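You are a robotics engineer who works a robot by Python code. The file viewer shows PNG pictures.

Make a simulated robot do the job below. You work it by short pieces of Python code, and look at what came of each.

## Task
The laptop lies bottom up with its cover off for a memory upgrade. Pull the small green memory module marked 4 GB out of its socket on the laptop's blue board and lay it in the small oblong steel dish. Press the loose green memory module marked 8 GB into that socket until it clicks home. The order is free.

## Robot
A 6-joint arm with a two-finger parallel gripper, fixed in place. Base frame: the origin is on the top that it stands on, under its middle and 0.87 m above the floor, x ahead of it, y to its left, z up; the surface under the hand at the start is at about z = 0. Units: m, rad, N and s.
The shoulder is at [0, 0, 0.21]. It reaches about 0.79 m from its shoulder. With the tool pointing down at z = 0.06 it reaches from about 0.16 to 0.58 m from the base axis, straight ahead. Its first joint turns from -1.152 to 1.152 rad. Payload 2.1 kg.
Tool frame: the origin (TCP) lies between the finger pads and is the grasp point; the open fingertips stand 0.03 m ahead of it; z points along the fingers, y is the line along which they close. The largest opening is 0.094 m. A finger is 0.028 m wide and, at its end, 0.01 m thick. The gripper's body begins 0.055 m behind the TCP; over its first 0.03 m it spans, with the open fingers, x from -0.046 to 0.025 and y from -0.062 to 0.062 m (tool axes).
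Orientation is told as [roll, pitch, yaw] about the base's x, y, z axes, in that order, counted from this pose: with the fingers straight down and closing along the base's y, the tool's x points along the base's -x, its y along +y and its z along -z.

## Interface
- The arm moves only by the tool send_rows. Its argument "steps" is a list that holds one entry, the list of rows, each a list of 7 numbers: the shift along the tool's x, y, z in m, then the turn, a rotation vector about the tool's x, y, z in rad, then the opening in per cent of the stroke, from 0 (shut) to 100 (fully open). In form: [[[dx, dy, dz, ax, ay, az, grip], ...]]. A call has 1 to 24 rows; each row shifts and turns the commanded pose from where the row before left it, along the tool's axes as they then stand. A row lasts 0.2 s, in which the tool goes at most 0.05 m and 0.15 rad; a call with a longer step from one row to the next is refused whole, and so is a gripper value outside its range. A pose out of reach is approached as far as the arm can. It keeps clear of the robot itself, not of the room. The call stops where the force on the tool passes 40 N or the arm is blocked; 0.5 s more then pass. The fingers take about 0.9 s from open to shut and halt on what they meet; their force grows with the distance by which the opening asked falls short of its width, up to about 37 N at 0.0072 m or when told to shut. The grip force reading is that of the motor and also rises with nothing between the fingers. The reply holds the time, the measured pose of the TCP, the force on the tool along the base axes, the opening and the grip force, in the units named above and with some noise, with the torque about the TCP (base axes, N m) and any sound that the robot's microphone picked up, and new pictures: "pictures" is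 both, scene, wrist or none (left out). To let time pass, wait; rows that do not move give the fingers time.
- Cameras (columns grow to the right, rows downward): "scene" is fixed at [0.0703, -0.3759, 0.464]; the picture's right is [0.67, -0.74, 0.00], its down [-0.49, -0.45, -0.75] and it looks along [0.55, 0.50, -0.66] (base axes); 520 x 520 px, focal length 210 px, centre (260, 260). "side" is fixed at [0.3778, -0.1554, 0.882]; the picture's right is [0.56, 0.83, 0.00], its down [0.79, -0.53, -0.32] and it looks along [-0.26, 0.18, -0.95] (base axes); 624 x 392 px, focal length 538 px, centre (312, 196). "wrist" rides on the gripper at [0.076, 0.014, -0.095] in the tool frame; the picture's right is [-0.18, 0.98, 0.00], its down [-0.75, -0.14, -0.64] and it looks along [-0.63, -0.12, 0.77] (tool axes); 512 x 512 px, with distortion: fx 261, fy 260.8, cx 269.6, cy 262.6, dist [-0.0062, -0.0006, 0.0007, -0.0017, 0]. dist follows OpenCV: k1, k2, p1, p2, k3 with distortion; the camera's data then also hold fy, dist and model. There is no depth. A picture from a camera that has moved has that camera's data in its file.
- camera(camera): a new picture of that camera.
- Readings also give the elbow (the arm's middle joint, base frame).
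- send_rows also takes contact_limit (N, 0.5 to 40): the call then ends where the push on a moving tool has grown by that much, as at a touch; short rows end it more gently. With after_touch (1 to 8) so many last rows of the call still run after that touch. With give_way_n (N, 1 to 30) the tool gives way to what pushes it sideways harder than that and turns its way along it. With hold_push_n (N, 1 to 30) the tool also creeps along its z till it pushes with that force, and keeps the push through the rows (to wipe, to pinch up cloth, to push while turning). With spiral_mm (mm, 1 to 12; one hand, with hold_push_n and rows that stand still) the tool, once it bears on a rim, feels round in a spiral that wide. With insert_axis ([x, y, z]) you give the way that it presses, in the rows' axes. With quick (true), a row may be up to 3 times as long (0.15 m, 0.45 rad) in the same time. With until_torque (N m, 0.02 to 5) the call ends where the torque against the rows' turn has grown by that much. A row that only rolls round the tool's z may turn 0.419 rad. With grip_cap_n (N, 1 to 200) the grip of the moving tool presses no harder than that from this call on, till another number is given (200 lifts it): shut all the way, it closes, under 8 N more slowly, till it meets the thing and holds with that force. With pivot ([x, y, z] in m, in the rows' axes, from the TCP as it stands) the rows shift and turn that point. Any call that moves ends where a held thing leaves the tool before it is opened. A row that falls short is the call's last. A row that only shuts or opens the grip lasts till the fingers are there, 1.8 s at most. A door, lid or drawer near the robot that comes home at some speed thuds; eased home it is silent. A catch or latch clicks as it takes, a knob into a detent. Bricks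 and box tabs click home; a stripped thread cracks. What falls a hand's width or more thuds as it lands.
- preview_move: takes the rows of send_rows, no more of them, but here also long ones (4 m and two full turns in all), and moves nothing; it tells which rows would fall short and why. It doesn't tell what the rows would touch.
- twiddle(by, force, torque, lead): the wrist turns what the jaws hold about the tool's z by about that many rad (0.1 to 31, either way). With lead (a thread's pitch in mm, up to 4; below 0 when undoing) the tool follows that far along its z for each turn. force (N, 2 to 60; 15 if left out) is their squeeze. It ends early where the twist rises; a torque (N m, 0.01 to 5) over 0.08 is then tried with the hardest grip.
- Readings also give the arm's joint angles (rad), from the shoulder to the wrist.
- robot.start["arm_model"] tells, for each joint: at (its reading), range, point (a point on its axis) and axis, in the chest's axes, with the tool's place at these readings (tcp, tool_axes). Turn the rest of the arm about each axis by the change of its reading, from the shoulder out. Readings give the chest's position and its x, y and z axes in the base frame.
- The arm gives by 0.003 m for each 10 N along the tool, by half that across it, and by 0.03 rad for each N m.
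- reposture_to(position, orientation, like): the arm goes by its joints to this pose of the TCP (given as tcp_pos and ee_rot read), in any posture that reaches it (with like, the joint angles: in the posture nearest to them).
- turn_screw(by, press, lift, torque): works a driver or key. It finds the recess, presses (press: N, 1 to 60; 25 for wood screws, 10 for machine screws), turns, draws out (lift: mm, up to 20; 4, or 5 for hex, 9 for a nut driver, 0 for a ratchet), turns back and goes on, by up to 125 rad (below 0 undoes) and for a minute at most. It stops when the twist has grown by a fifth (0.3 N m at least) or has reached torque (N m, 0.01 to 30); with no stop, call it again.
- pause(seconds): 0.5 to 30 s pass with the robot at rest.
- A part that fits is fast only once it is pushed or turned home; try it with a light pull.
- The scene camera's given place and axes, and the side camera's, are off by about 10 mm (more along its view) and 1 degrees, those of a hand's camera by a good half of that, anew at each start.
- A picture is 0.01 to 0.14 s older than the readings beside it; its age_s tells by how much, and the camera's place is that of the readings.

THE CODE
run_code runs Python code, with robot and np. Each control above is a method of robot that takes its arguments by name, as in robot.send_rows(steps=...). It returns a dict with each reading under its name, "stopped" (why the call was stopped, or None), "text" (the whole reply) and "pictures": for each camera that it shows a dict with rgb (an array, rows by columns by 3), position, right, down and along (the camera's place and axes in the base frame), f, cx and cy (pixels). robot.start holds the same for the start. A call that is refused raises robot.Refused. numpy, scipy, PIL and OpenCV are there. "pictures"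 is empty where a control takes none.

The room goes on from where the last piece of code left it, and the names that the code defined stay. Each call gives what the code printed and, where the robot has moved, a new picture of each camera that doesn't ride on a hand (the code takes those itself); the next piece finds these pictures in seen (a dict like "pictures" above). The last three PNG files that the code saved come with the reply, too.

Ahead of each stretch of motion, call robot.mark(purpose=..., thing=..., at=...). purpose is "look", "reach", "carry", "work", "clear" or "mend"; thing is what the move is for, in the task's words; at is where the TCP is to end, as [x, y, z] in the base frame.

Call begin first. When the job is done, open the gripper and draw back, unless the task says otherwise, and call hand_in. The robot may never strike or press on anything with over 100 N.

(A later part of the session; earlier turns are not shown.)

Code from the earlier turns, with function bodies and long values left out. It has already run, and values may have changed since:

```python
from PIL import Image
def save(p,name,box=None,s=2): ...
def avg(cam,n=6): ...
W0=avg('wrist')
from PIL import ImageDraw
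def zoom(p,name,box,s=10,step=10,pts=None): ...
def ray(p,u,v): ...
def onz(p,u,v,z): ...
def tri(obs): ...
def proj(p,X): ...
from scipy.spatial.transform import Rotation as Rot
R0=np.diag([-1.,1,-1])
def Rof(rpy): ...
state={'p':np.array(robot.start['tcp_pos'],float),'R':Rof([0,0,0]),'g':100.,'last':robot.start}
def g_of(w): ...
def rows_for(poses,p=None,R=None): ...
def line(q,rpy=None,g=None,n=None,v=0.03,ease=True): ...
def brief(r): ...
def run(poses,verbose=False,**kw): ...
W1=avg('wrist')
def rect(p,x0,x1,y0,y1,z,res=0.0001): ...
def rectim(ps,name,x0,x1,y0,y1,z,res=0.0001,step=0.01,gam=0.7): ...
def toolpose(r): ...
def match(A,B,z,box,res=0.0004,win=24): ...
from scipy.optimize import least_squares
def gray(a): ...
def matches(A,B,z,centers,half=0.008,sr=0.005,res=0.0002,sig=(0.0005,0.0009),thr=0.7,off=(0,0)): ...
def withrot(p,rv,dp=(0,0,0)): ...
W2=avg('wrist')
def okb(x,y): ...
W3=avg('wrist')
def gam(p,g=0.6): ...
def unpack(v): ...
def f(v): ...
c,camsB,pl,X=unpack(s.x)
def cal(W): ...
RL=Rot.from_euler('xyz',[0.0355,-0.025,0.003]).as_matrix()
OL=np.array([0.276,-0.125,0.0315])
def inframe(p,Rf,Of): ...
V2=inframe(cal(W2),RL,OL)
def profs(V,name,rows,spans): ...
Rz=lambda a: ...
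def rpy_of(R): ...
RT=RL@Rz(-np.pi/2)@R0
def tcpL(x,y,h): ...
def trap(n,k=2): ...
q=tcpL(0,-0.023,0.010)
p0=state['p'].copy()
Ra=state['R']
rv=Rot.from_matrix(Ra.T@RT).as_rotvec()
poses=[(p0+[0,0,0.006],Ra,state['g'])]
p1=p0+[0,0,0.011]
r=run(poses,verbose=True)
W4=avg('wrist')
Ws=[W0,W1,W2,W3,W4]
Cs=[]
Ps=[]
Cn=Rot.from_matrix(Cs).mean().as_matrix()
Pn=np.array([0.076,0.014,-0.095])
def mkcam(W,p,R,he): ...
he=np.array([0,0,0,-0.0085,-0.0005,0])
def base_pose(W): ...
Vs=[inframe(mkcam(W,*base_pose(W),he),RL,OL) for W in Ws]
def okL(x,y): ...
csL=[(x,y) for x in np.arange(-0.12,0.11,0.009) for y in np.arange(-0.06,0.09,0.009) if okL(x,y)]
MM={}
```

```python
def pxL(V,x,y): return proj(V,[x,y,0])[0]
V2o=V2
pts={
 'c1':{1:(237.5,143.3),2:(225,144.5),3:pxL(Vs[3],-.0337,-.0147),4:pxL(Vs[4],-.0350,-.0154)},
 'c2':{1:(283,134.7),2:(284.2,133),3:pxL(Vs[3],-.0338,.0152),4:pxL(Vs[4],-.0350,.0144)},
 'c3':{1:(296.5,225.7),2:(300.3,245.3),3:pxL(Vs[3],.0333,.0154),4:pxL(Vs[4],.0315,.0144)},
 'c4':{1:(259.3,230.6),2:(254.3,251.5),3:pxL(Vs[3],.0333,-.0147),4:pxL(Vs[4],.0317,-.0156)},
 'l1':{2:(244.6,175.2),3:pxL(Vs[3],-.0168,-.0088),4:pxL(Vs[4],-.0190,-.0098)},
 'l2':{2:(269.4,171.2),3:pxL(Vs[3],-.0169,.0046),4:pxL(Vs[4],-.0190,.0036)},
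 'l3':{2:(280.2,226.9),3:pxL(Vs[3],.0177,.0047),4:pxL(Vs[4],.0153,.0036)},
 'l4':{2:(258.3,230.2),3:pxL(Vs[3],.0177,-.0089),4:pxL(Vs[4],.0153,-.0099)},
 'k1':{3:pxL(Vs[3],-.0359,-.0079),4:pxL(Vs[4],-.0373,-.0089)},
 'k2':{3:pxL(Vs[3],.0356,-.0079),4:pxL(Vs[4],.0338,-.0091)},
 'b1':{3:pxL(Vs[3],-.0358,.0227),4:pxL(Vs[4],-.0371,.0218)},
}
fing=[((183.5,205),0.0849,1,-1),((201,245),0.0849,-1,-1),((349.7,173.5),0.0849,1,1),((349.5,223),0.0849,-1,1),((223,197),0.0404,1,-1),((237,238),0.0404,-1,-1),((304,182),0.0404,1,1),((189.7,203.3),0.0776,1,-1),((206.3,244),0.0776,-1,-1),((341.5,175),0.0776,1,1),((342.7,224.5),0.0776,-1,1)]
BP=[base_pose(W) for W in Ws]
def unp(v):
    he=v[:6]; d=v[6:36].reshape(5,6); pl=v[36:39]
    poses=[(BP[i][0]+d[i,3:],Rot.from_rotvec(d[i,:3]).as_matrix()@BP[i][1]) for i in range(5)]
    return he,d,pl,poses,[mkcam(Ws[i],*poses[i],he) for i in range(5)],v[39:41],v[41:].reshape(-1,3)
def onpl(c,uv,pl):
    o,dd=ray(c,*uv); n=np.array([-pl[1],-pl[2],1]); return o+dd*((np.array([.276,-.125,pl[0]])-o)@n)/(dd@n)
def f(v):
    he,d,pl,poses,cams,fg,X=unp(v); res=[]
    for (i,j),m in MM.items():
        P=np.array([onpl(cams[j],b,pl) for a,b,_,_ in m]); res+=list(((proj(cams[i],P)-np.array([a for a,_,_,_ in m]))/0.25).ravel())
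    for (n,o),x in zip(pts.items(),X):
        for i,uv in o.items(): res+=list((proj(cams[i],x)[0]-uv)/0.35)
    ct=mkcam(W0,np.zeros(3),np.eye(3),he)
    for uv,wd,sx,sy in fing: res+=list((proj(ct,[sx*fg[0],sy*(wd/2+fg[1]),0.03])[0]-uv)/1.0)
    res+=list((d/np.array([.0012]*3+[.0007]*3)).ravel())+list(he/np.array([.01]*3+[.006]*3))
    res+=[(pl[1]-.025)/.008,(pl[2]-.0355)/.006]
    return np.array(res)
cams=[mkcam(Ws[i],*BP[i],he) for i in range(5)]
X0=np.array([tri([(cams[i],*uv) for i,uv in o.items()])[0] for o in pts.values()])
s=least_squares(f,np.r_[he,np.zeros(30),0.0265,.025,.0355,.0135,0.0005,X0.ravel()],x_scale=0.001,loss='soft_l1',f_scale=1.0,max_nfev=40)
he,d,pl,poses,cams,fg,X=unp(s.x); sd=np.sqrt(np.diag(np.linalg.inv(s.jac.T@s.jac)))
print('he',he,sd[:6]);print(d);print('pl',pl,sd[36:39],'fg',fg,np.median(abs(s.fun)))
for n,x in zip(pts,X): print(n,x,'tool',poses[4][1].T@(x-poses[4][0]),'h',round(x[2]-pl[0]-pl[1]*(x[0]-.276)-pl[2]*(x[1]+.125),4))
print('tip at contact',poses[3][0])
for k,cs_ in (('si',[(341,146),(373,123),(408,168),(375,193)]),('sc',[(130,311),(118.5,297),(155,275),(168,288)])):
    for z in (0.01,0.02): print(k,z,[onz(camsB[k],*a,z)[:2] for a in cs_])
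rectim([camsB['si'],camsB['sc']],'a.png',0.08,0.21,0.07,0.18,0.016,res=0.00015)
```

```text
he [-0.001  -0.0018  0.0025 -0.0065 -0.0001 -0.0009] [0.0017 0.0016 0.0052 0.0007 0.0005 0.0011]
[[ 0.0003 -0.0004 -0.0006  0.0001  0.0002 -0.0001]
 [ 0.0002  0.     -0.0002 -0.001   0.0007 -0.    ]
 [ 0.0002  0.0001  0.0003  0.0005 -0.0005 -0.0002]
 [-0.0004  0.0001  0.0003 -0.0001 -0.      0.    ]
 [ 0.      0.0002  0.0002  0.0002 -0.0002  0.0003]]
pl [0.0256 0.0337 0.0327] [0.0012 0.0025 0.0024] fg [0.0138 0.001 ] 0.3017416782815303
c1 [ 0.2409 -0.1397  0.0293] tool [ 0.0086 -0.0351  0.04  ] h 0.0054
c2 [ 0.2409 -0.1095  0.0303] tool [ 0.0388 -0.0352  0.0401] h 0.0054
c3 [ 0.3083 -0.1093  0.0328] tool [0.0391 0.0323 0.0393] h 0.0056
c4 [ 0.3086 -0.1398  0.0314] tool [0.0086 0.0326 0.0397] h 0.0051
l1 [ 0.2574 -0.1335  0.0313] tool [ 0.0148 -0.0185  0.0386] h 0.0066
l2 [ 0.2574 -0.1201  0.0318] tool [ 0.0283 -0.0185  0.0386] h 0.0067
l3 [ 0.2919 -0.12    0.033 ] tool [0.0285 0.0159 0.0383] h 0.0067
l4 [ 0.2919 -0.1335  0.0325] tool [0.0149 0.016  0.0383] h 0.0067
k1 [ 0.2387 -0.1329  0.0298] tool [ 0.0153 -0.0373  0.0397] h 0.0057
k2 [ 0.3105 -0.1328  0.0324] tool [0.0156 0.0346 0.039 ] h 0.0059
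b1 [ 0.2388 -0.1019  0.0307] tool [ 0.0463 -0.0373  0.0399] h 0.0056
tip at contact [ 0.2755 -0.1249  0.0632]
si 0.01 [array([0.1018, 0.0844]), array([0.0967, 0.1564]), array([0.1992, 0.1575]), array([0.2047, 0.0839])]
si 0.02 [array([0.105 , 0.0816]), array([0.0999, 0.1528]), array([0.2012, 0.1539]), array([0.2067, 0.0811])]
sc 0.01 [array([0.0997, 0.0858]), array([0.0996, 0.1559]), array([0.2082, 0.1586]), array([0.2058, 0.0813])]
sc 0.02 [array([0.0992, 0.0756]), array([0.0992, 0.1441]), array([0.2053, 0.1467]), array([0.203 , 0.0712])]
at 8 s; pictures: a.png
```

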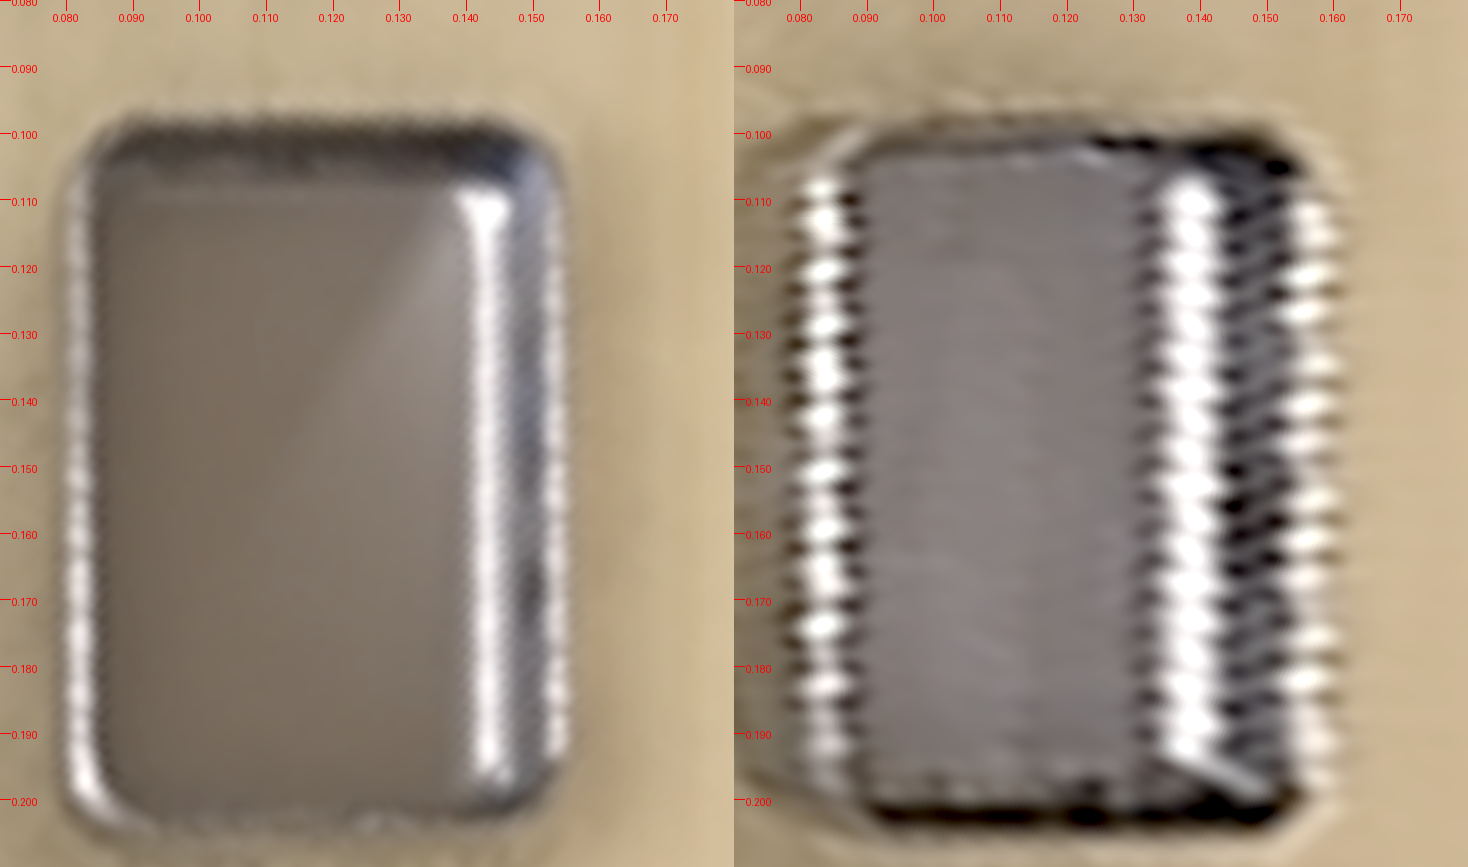

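```python
HE=he.copy(); PL=pl.copy(); XM=dict(zip(pts,X)); CAMS=cams; POSES=poses
RL2=Rot.from_euler('xyz',[0.033,-0.032,0.003]).as_matrix(); RT2=RL2@Rz(-np.pi/2)@R0
tip0=state['p']+RT@[0,0,0.03]
def tcp_from_tip(t,R): return t-R@np.array([0,0,0.03])
poses=[(tcp_from_tip(tip0+RT@[0.0005,-0.0013,dz],RT2),RT2,g_of(0.073)) for dz in (0.002,0.005,0.007,0.0085,0.010,0.011,0.012)]
robot.mark(purpose='reach',thing='memory module marked 4 GB',at=[float(v) for v in poses[-1][0]])
r=run(poses,verbose=True,contact_limit=3.5)
W5=avg('wrist'); W5['r']=r; W5['cmd']=(state['p'].copy(),state['R'].copy())
zoom(gam(W5),'a.png',(160,100,380,270),6)
```

```text
t: 10.3
tcp_pos: [0.2726, -0.1477, 0.0593]
ee_rot: [0.035, 0.034, -1.568]
force: [1.0, 0.5, -0.3]
wrist_torque: [-0.02, -0.01, 0.02]
grip_width: 0.0734
grasp_force: 0.0
joint angles: [0.527, 0.227, 0.0, 2.489, 0.047, 1.557, 1.04]
elbow: [0.0511, -0.0283, 0.4536]
joints allow a turn about the tool's z of: [1.92, -4.014]
chest position: [-0.0003, 0.0012, 0.2105]
chest axes: [[1.0, 0.0, 0.0], [0.0, 1.0, 0.0], [0.0, 0.0, 1.0]]
stopped in row 7: the force on the tool changed by as much as was asked; the commanded pose now lies on the row's line, as far along as the tool got
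at 10 s; pictures: scene, side, a.png
```

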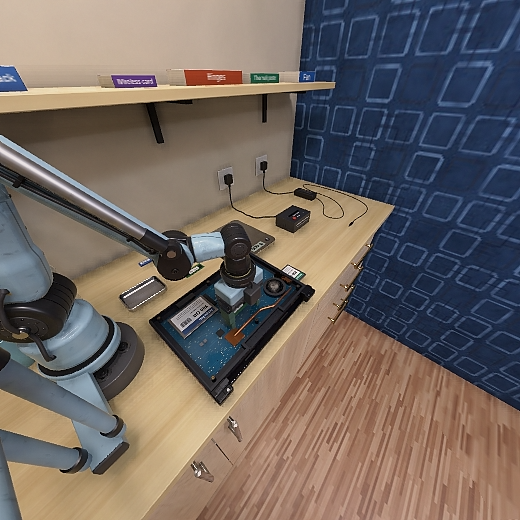

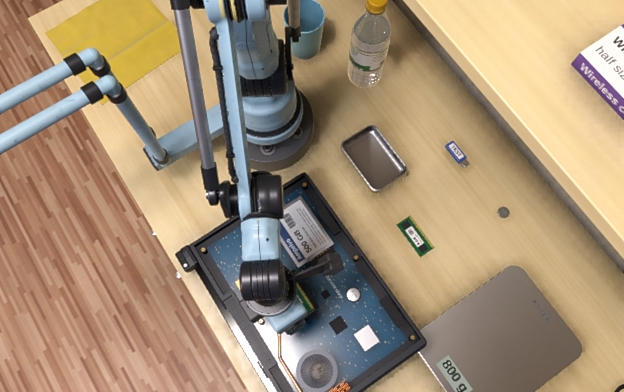

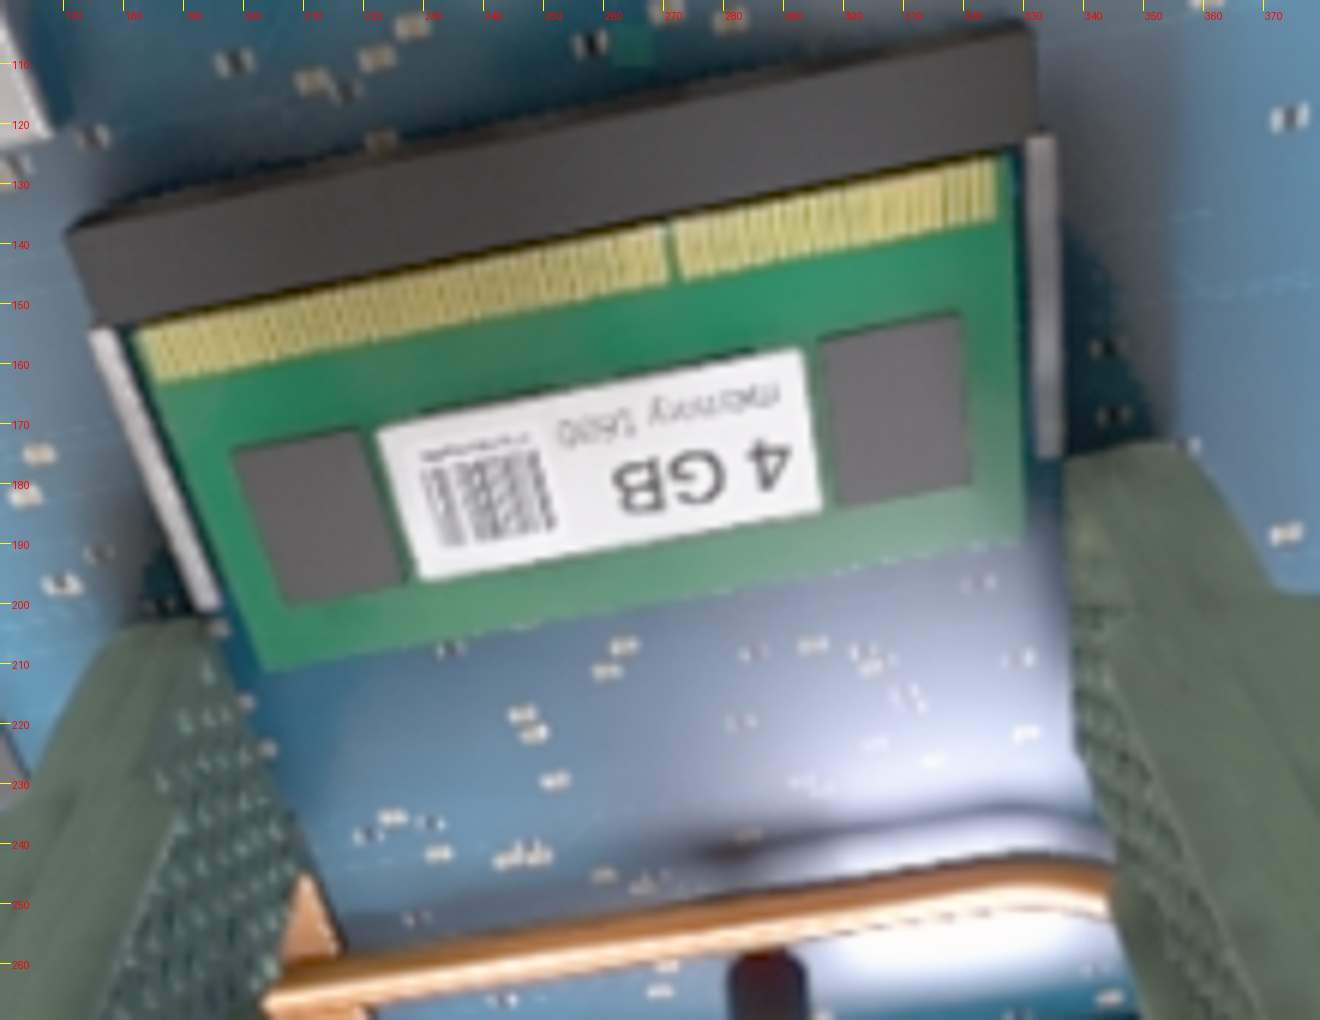

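```python
CT=lambda W: mkcam(W,np.zeros(3),np.eye(3),HE)
# module frame from the fit
c1,c2,c3,c4=[XM[k] for k in('c1','c2','c3','c4')]
OM=(c1+c2+c3+c4)/4; nz=np.array([-PL[1],-PL[2],1]); nz/=np.linalg.norm(nz)
ex=(c3+c4-c1-c2); ex-=nz*(ex@nz); ex/=np.linalg.norm(ex); RM=np.stack([ex,np.cross(nz,ex),nz],1); print(OM,Rot.from_matrix(RM).as_euler('xyz'))
VM=[inframe(c,RM,OM) for c in CAMS]
HB=-(OM[2]-PL[0]-PL[1]*(OM[0]-.276)-PL[2]*(OM[1]+.125)); print('board',HB)
csB=[(x,y) for x in np.arange(-0.13,0.12,0.008) for y in np.arange(-0.06,0.09,0.008) if okL(x,y)]
def locate(W,p,R,refs=(4,),it=2):
    # tool pose in the socket frame from the board's pattern
    p=RM.T@(p-OM); R=RM.T@R; Rp=R.copy()
    for k in range(it):
        V=mkcam(W,p,R,HE); P=[];U=[]
        for i in refs:
            m=matches(VM[i],V,HB,csB,half=0.006,sr=0.004 if k==0 else 0.0015,sig=(0.0003,0.0003),thr=0.85)
            for a,b,_,_ in m:
                if b[1]>285 or (b[1]>165 and 325<b[0]) or (b[1]>195 and 95<b[0]<222 and b[1]>195+(165-b[0])*1.1): continue
                P.append(onz(VM[i],*a,HB)); U.append(b)
        P=np.array(P);U=np.array(U)
        g=lambda v: np.r_[(proj(mkcam(W,p+v[3:],Rot.from_rotvec(v[:3]).as_matrix()@R,HE),P)-U).ravel()/0.2, Rot.from_matrix(Rot.from_rotvec(v[:3]).as_matrix()@R@Rp.T).as_rotvec()/0.005]
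        s=least_squares(g,np.zeros(6),x_scale=0.001,loss='cauchy')
        p=p+s.x[3:]; R=Rot.from_rotvec(s.x[:3]).as_matrix()@R
    print('n',len(P),'res',np.median(abs(s.fun))*.2,'tip in socket frame',p+R@[0,0,.03],'turn',Rot.from_matrix(R@(Rz(-np.pi/2)@R0).T).as_rotvec())
    return p,R
p5,R5=locate(W5,*toolpose(W5['r']))
V5=mkcam(W5,p5,R5,HE)
print('tip3',RM.T@(POSES[3][0]+POSES[3][1]@[-0.014,0.022,0.03]-OM))
rectim([VM[1],VM[3],VM[4],V5],'a.png',-0.075,-0.02,-0.06,-0.02,-0.002,res=0.0001)
rectim([V5],'b.png',-0.055,0.055,-0.045,0.03,0,res=0.0001)
```

```text
[ 0.2747 -0.1246  0.0309] [ 0.0326 -0.0337  0.0007]
board -0.005371780486448314
n 83 res 0.0676757339347489 tip in socket frame [ 0.     -0.0232 -0.0009] turn [ 0.0025 -0.0041  0.002 ]
tip3 [0.0149 0.0218 0.0011]
at 10 s; pictures: a.png, b.png
```

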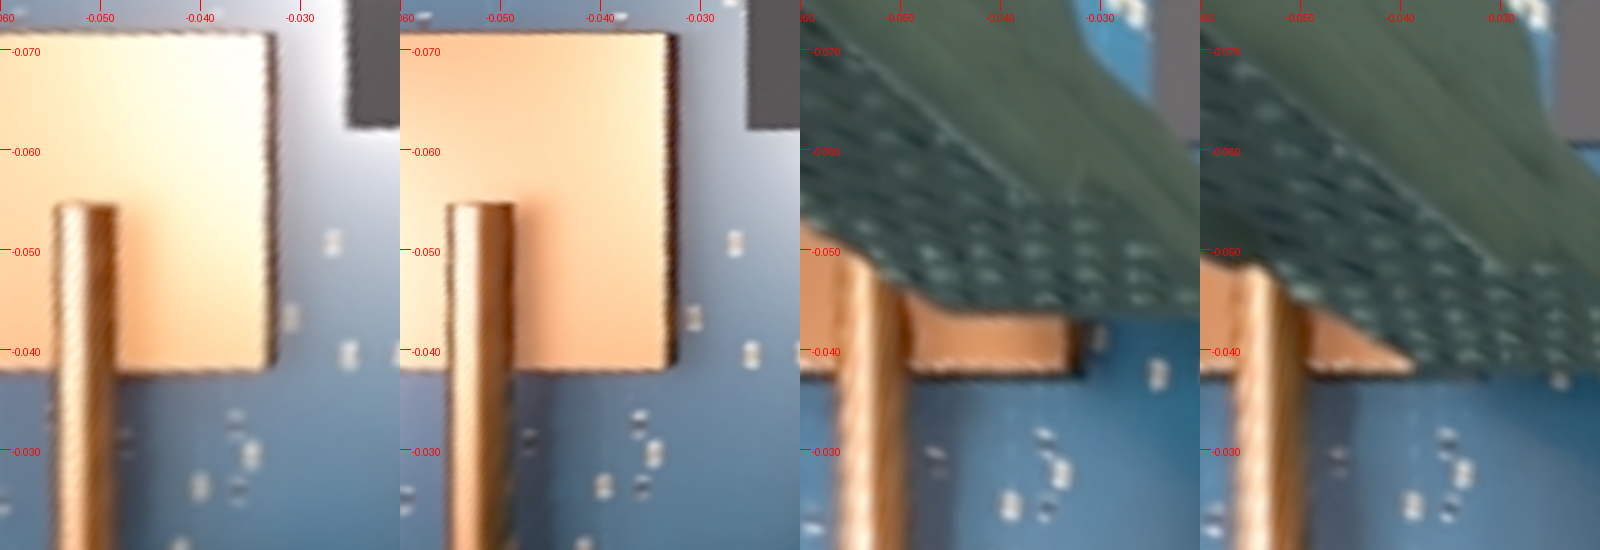

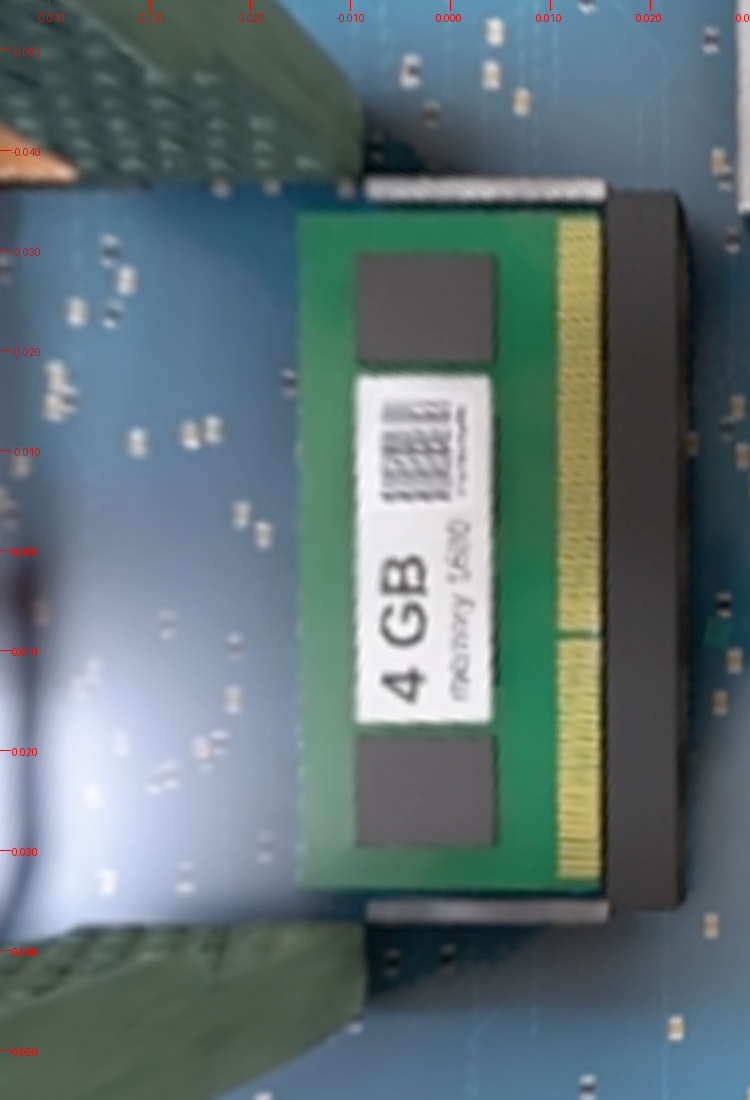

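```python
state['p']=tcp_from_tip(tip0+RT@[0.0005,-0.0013,0.0105],RT2); print(state['p'],OM+RM@p5)
def hold(g=None,n=1,**kw):
    g=state['g'] if g is None else g
    return run([(state['p'].copy(),state['R'],g)]*n,**kw)
r=hold(0,3,verbose=True,grip_cap_n=24)
W6=avg('wrist'); W6['r']=r
p6,R6=locate(W6,*toolpose(r)); V6=mkcam(W6,p6,R6,HE)
rectim([V5,V6],'b.png',-0.055,0.055,-0.045,0.03,0,res=0.0001)
```

```text
[ 0.2738 -0.1485  0.0601] [ 0.2736 -0.1487  0.0593]
t: 11.4
tcp_pos: [0.2726, -0.1478, 0.0593]
ee_rot: [0.035, 0.034, -1.568]
force: [-0.9, 0.7, 0.4]
mean force: [-0.03, 0.25, 0.01]
wrist_torque: [-0.05, 0.03, -0.02]
grip_width: 0.0663
grasp_force: 20.6
joint angles: [0.527, 0.227, 0.0, 2.489, 0.047, 1.557, 1.04]
elbow: [0.0511, -0.0283, 0.4536]
joints allow a turn about the tool's z of: [1.92, -4.014]
chest position: [-0.0003, 0.0012, 0.2105]
chest axes: [[1.0, 0.0, 0.0], [0.0, 1.0, 0.0], [0.0, 0.0, 1.0]]
n 82 res 0.05507296643236259 tip in socket frame [-0.     -0.0232 -0.0009] turn [ 0.0026 -0.004   0.0021]
at 11 s; pictures: scene, side, b.png
```

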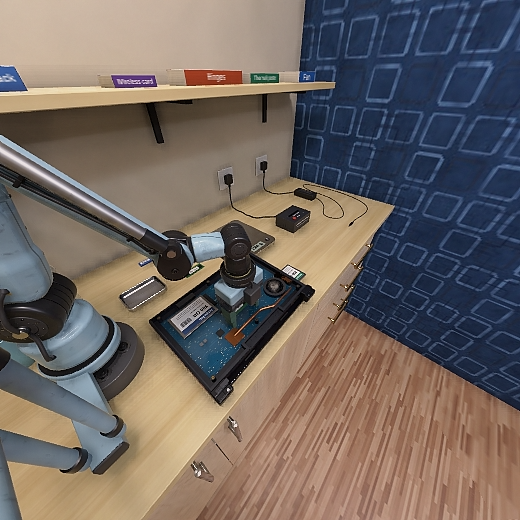

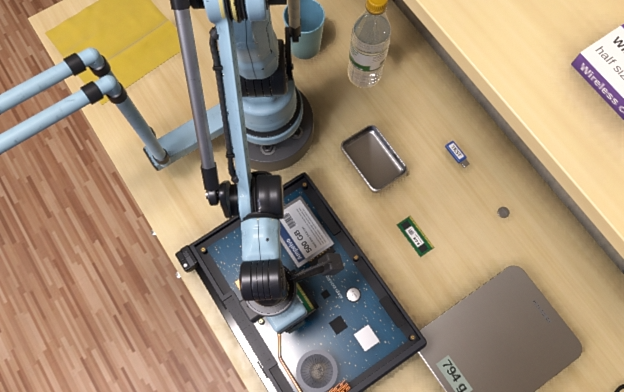

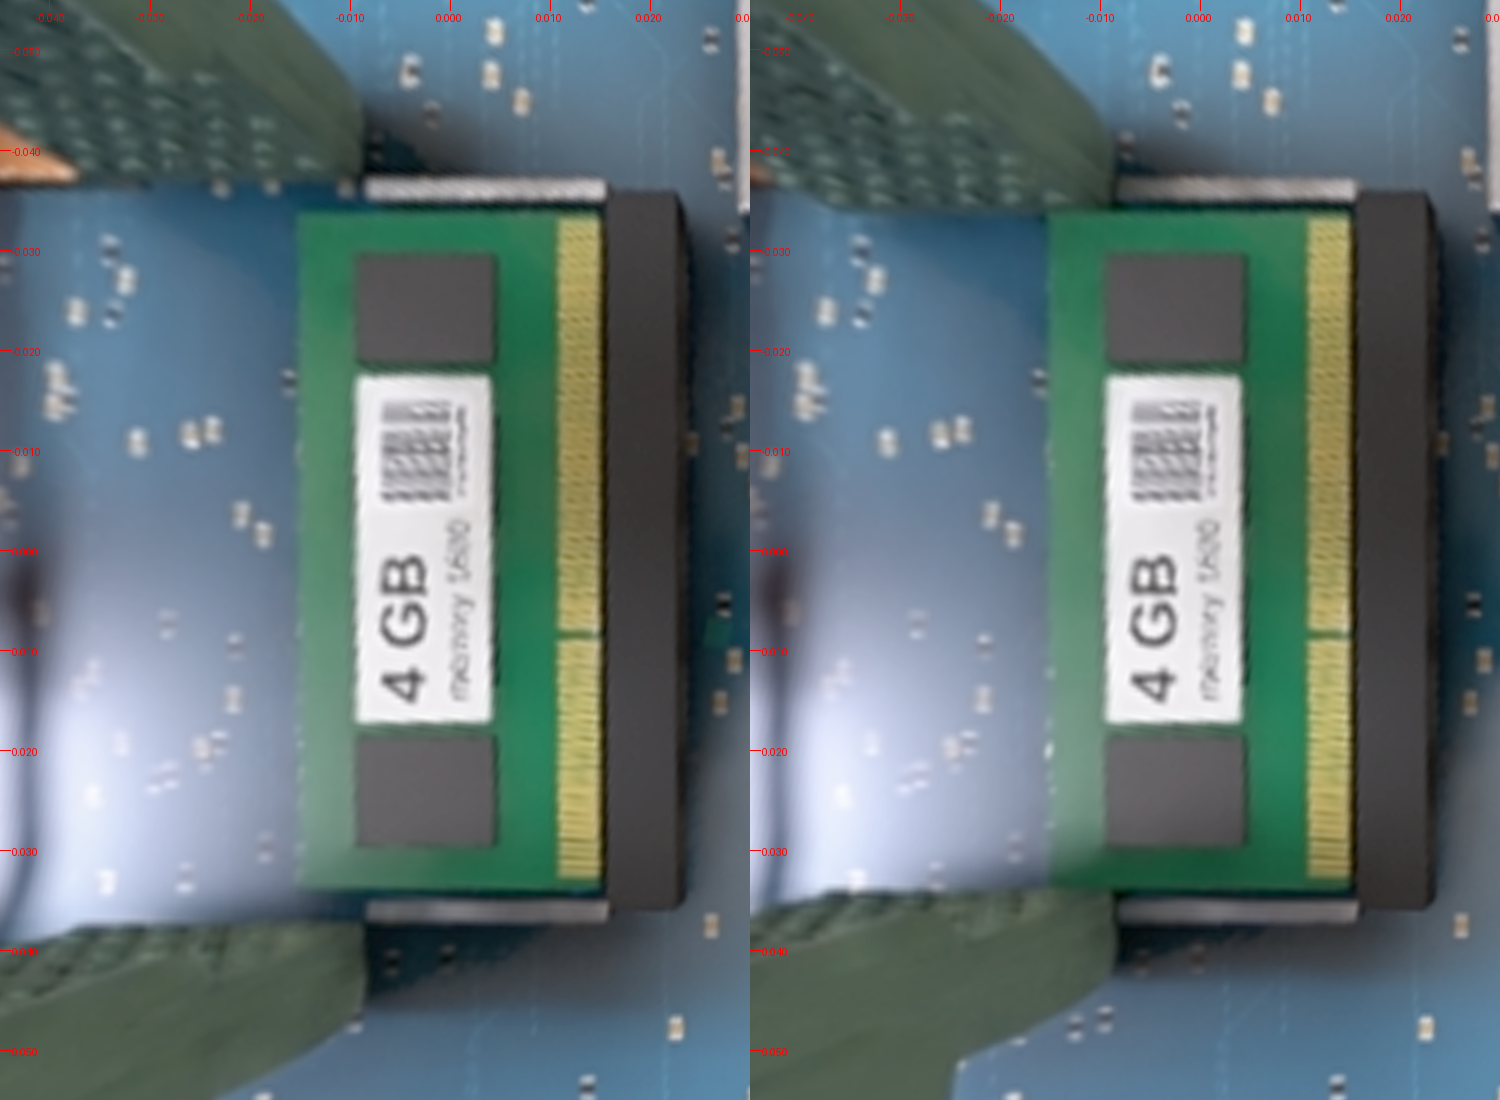

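```python
pg=state['p'].copy(); nL=RM[:,2]
robot.mark(purpose='work',thing='memory module marked 4 GB',at=[float(v) for v in pg+nL*0.008])
r=run([(pg+nL*h,RT2,0) for h in (0.001,0.002,0.003,0.004,0.005,0.0065,0.008)],verbose=True,contact_limit=12)
W7=avg('wrist'); W7['r']=r
p7,R7=locate(W7,*toolpose(r)); V7=mkcam(W7,p7,R7,HE)
zoom(gam(W7),'a.png',(160,80,380,250),6)
```

```text
t: 13.2
tcp_pos: [0.2735, -0.1482, 0.0661]
ee_rot: [0.035, 0.034, -1.568]
force: [-0.4, 0.1, 0.2]
wrist_torque: [-0.02, 0.02, -0.01]
grip_width: 0.0677
grasp_force: 0.6
joint angles: [0.527, 0.197, 0.0, 2.452, 0.047, 1.557, 1.04]
elbow: [0.041, -0.0232, 0.4547]
joints allow a turn about the tool's z of: [1.92, -4.014]
chest position: [-0.0003, 0.0012, 0.2105]
chest axes: [[1.0, 0.0, 0.0], [0.0, 1.0, 0.0], [0.0, 0.0, 1.0]]
heard: pop
n 84 res 0.048876840431859137 tip in socket frame [ 0.0002 -0.0229  0.0066] turn [ 0.0018 -0.004   0.002 ]
at 16 s; pictures: scene, side, a.png
```

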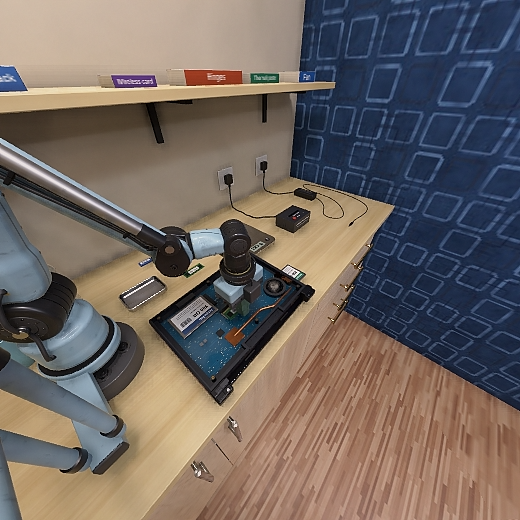

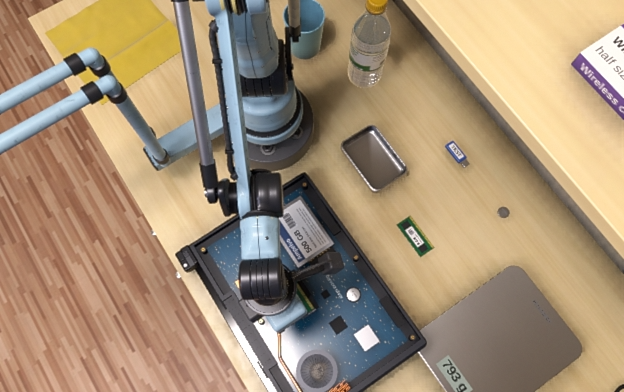

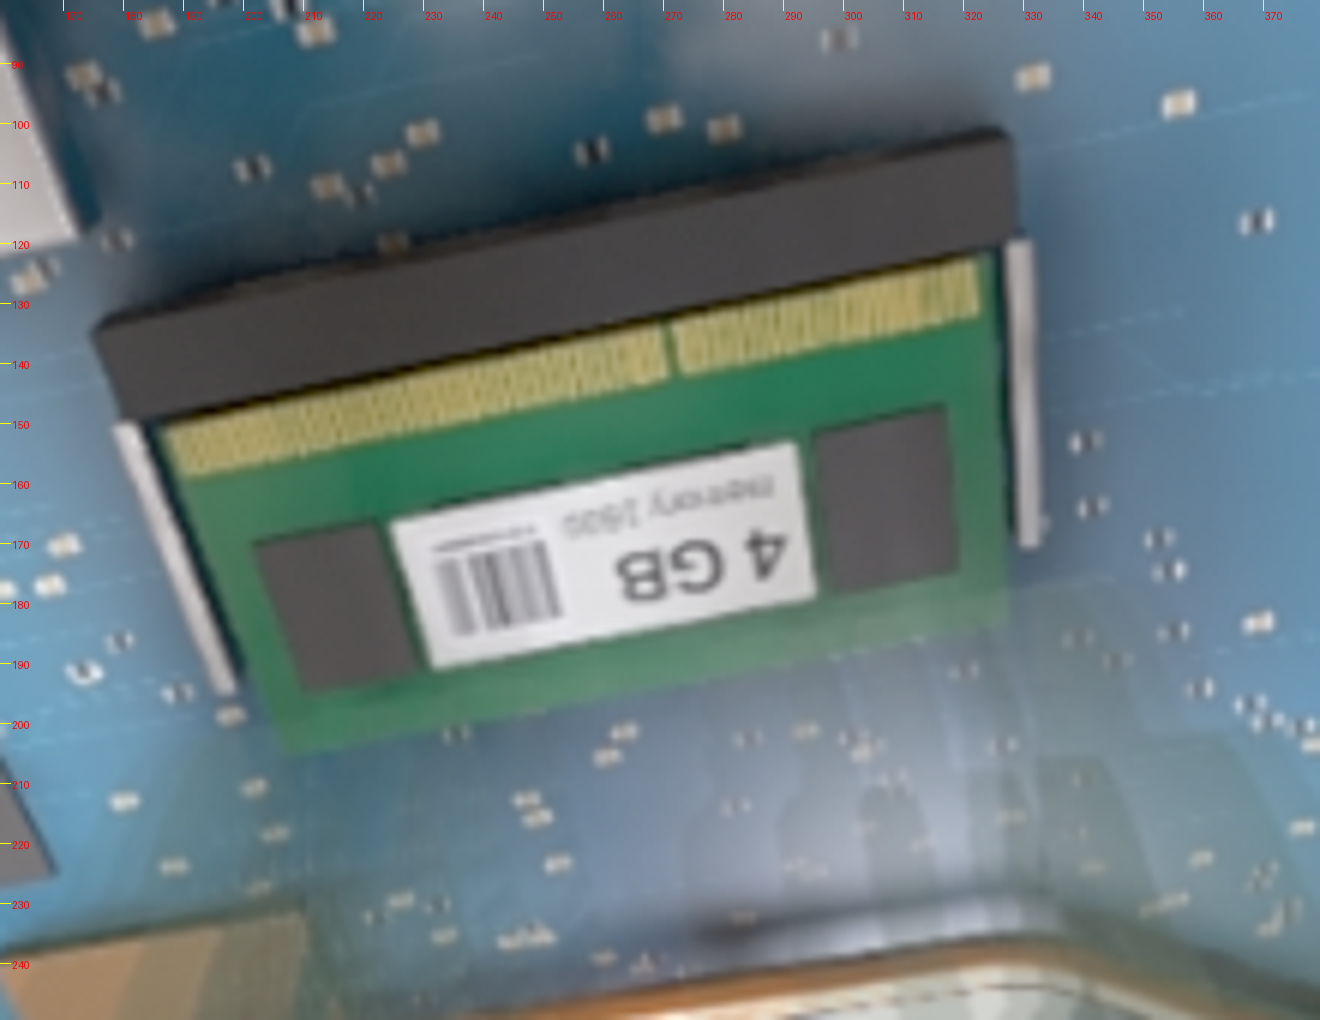

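```python
W8=avg('wrist'); W8['r']=r
p8,R8=locate(W8,*toolpose(r)); V8=mkcam(W8,p8,R8,HE)
save(W8,'w.png')
rectim([V6,V8],'b.png',-0.045,0.045,-0.03,0.03,0,res=0.00008)
m=matches(V6,V8,0.0012,[(-0.02,-0.002),(-0.01,-0.002),(0,-0.002),(0.01,-0.002),(0.02,-0.002)],half=0.007,sr=0.003,res=0.0001,sig=(0.0003,0.0003))
for a,b,c,_ in m: print(onz(V8,*b,0.0012)-onz(V6,*a,0.0012),c)
```

```text
n 83 res 0.05009207534951088 tip in socket frame [ 0.0002 -0.0229  0.0066] turn [ 0.0014 -0.004   0.002 ]
[ 0.0003 -0.0003  0.    ] 0.94599426
[ 0.0005 -0.0003  0.    ] 0.8486656
[ 0.0003 -0.0002  0.    ] 0.82806927
[ 0.0003 -0.0001  0.    ] 0.83786243
[ 0.0002 -0.0001  0.    ] 0.9632364
at 16 s; pictures: w.png, b.png
```

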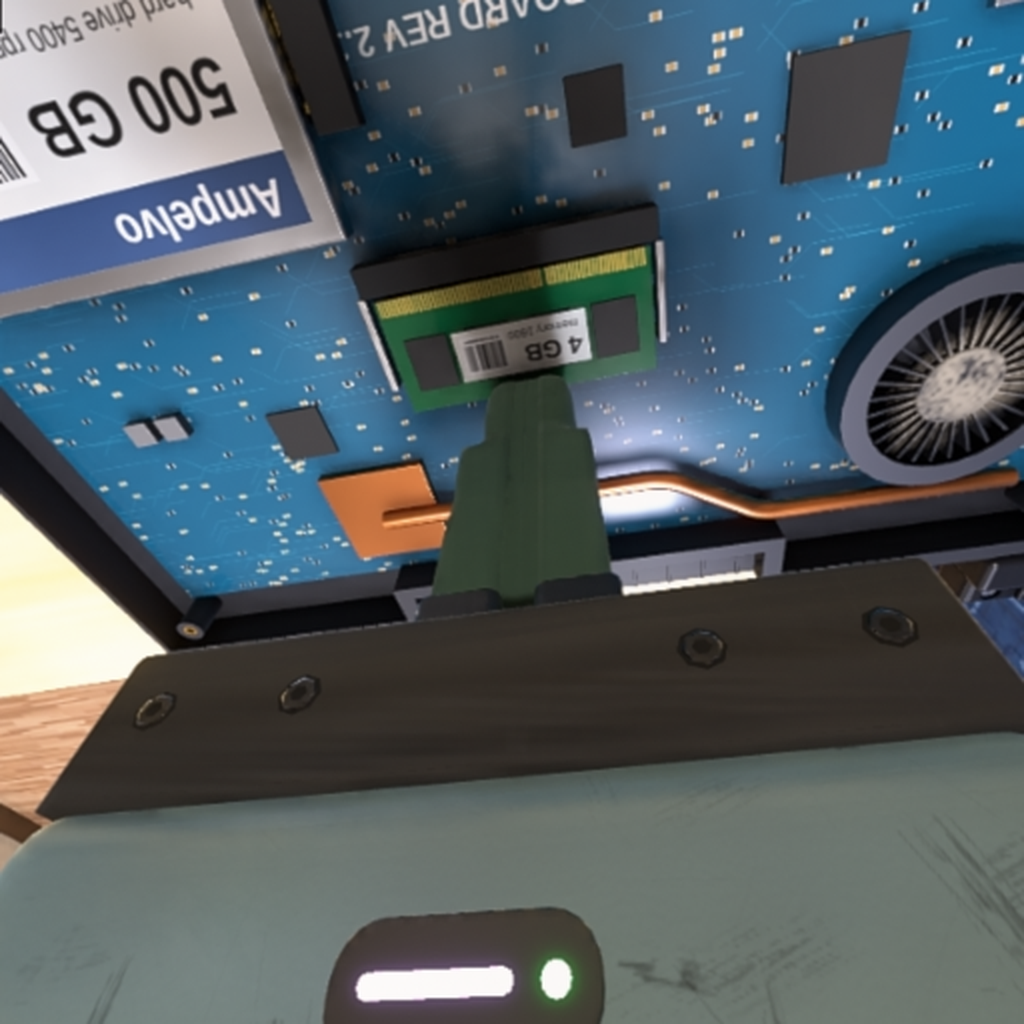

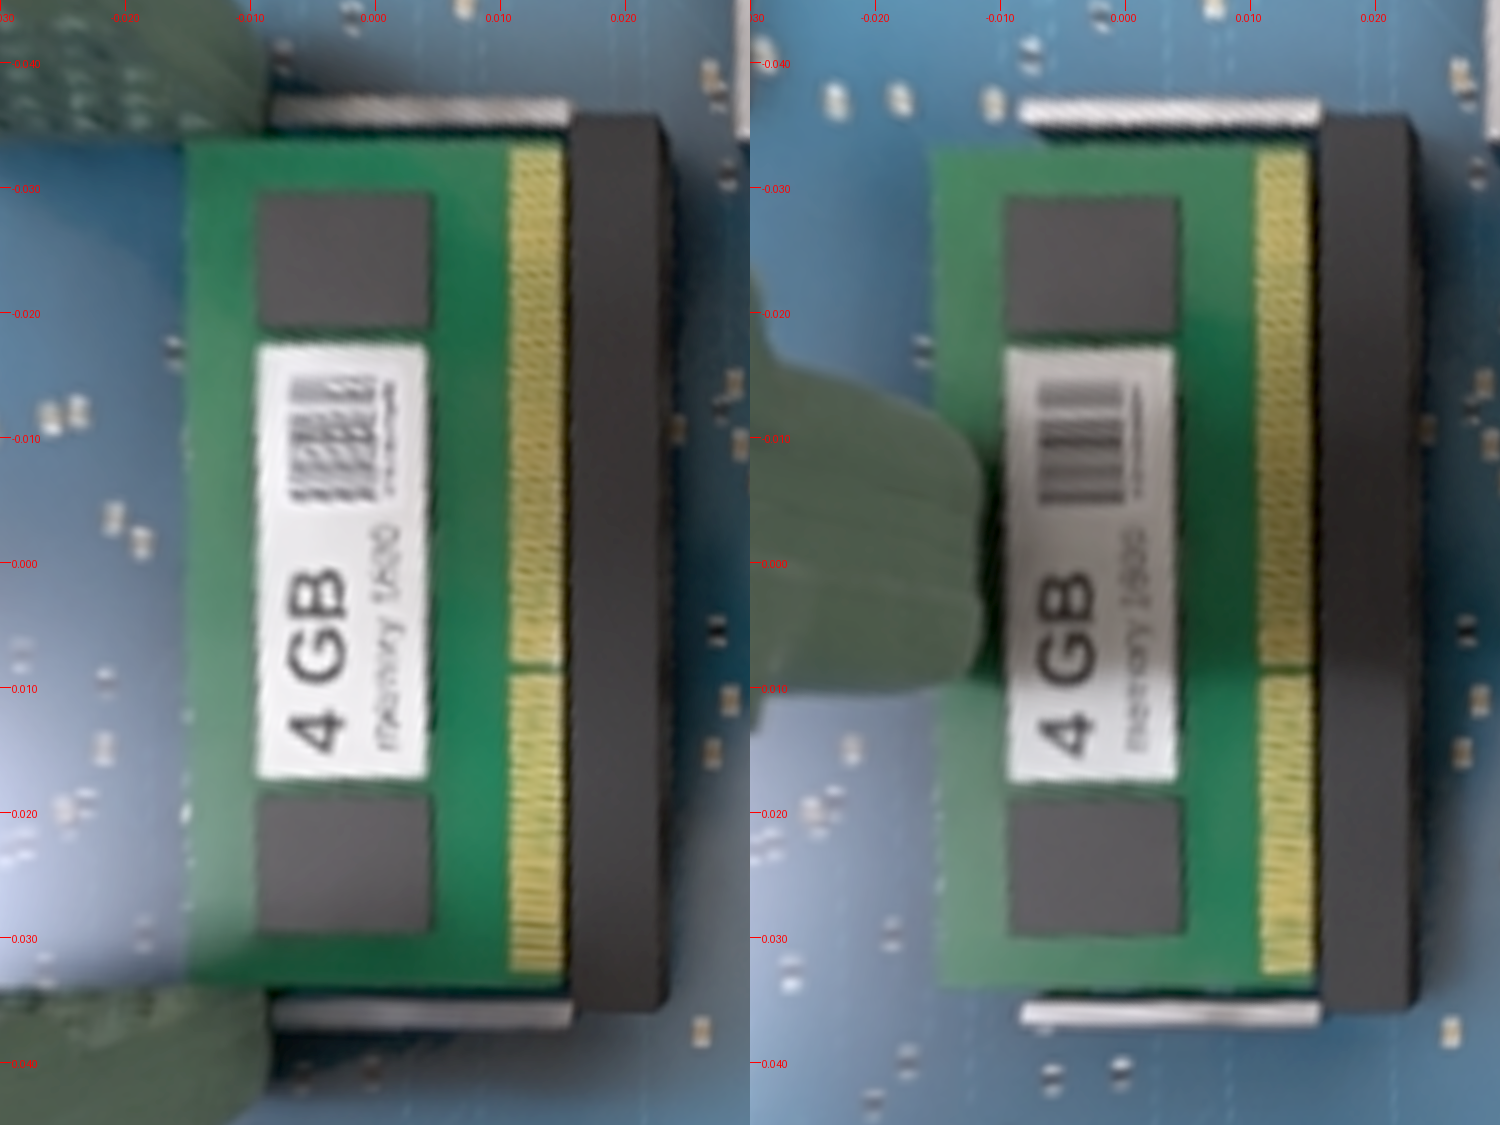

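```python
Rx=lambda a: Rot.from_euler('x',a).as_matrix()
FE=np.array([0.014,0,0.03])   # front edge of the fingertips
def offs(p,R):
    # located minus commanded (socket frame)
    pc=RM.T@(state['p']-OM); Rc=RM.T@state['R']
    return (p+R@FE)-(pc+Rc@FE), Rot.from_matrix(R@Rc.T).as_rotvec()
dp,dr=offs(p8,R8); print(dp,dr)
def poseM(fe,tilt=-0.07,yaw=0.0,dp=np.zeros(3)):
    R=RM@Rz(yaw)@Rx(tilt)@Rz(-np.pi/2)@R0
    return OM+RM@(np.array(fe)-dp)-R@FE,R
def blend(Ra,Rb,e): return Ra@Rot.from_rotvec(Rot.from_matrix(Ra.T@Rb).as_rotvec()*e).as_matrix()
q,Q=poseM([0.0003,-0.0096,0.005],dp=dp); p0=state['p'].copy(); Ra=state['R']
poses=[(p0+(q-p0)*e,blend(Ra,Q,e),g_of(0.0735)) for e in (0.2,0.4,0.6,0.8,0.9,1)]
poses+=[(*poseM([0.0003,-0.0096,h],dp=dp),g_of(0.0735)) for h in (0.0035,0.002,0.0005,-0.0005,-0.0015,-0.0022)]
robot.mark(purpose='mend',thing='memory module marked 4 GB',at=[float(v) for v in poses[-1][0]])
r=run(poses,verbose=True,contact_limit=3.5,grip_cap_n=200)
W9=avg('wrist',4); W9['r']=r
p9,R9=locate(W9,*toolpose(r)); V9=mkcam(W9,p9,R9,HE); print('front edge',p9+R9@FE,offs(p9,R9))
rectim([V9],'b.png',-0.05,0.05,-0.04,0.03,0,res=0.0001)
```

```text
[ 0.0001  0.     -0.0014] [ 0.0009 -0.0058 -0.0002]
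t: 18.6
tcp_pos: [0.2743, -0.1468, 0.0597]
ee_rot: [0.034, -0.034, -1.568]
force: [0.1, -0.4, -0.8]
wrist_torque: [-0.04, 0.01, 0.05]
grip_width: 0.074
grasp_force: 0.0
joint angles: [0.483, 0.206, 0.0, 2.491, -0.016, 1.524, 1.084]
elbow: [0.042, -0.0242, 0.4538]
joints allow a turn about the tool's z of: [1.92, -4.014]
chest position: [-0.0003, 0.0012, 0.2105]
chest axes: [[1.0, 0.0, 0.0], [0.0, 1.0, 0.0], [0.0, 0.0, 1.0]]
n 73 res 0.05196175770907985 tip in socket frame [ 0.0014 -0.024   0.0001] turn [-0.0657 -0.0018  0.0042]
front edge [ 0.0013 -0.01   -0.0008] (array([ 0.0011, -0.0004,  0.    ]), array([ 0.0043, -0.0016,  0.0042]))
at 19 s; pictures: scene, side, b.png
```

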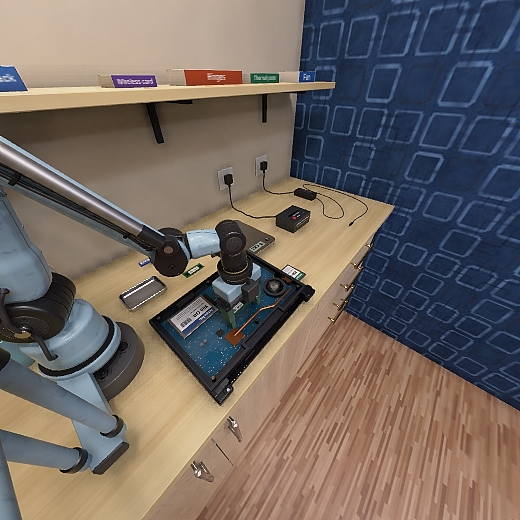

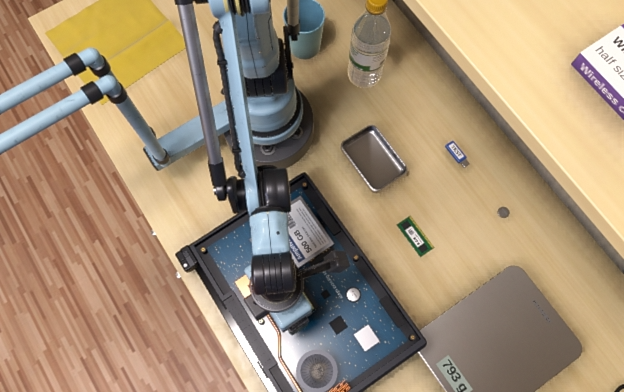

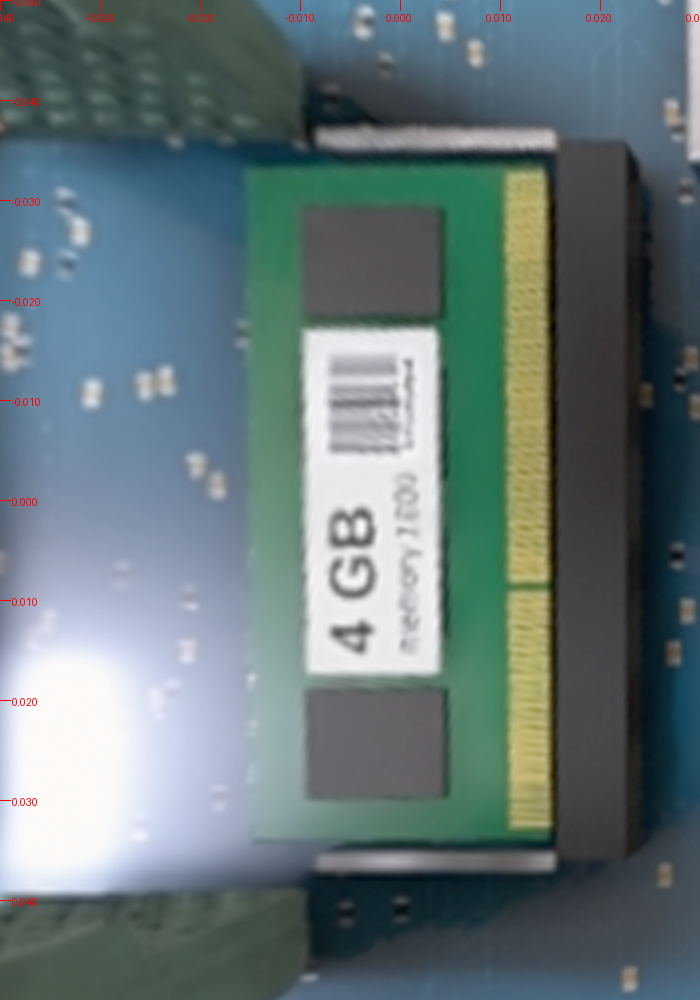

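```python
q=state['p']+RM@np.array([-0.001,0.0003,-0.0014]); Q=state['R']
r=run([(q,Q,state['g']),(q,Q,state['g']),(q,Q,g_of(0.063)),(q,Q,g_of(0.063)),(q,Q,g_of(0.063))],verbose=True)
W10=avg('wrist',4); W10['r']=r
p10,R10=locate(W10,*toolpose(r)); V10=mkcam(W10,p10,R10,HE); print('front edge',p10+R10@FE,offs(p10,R10))
rectim([V10],'b.png',-0.05,0.05,-0.04,0.03,0,res=0.0001)
print('bottle',onz(camsB['si'],364,70,0.0),'cup',onz(camsB['si'],305,38,0.0))
```

```text
t: 20.2
tcp_pos: [0.2739, -0.147, 0.0585]
ee_rot: [0.033, -0.041, -1.568]
force: [0.6, 0.6, 1.0]
mean force: [-0.19, -0.29, 1.81]
wrist_torque: [0.05, 0.1, 0.01]
grip_width: 0.0667
grasp_force: 18.4
joint angles: [0.478, 0.206, 0.0, 2.501, -0.021, 1.524, 1.091]
elbow: [0.0467, -0.0216, 0.4533]
joints allow a turn about the tool's z of: [1.92, -4.014]
chest position: [-0.0003, 0.0012, 0.2105]
chest axes: [[1.0, 0.0, 0.0], [0.0, 1.0, 0.0], [0.0, 0.0, 1.0]]
heard: snap
n 74 res 0.05745124922316336 tip in socket frame [ 0.0001 -0.0232 -0.0015] turn [-0.0721  0.0003  0.0037]
front edge [ 0.     -0.0092 -0.0026] (array([ 0.0008,  0.0001, -0.0003]), array([-0.0021,  0.0004,  0.0037]))
bottle [-0.0033  0.2083  0.    ] cup [-0.1208  0.1546  0.    ]
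at 20 s; pictures: scene, side, b.png
```

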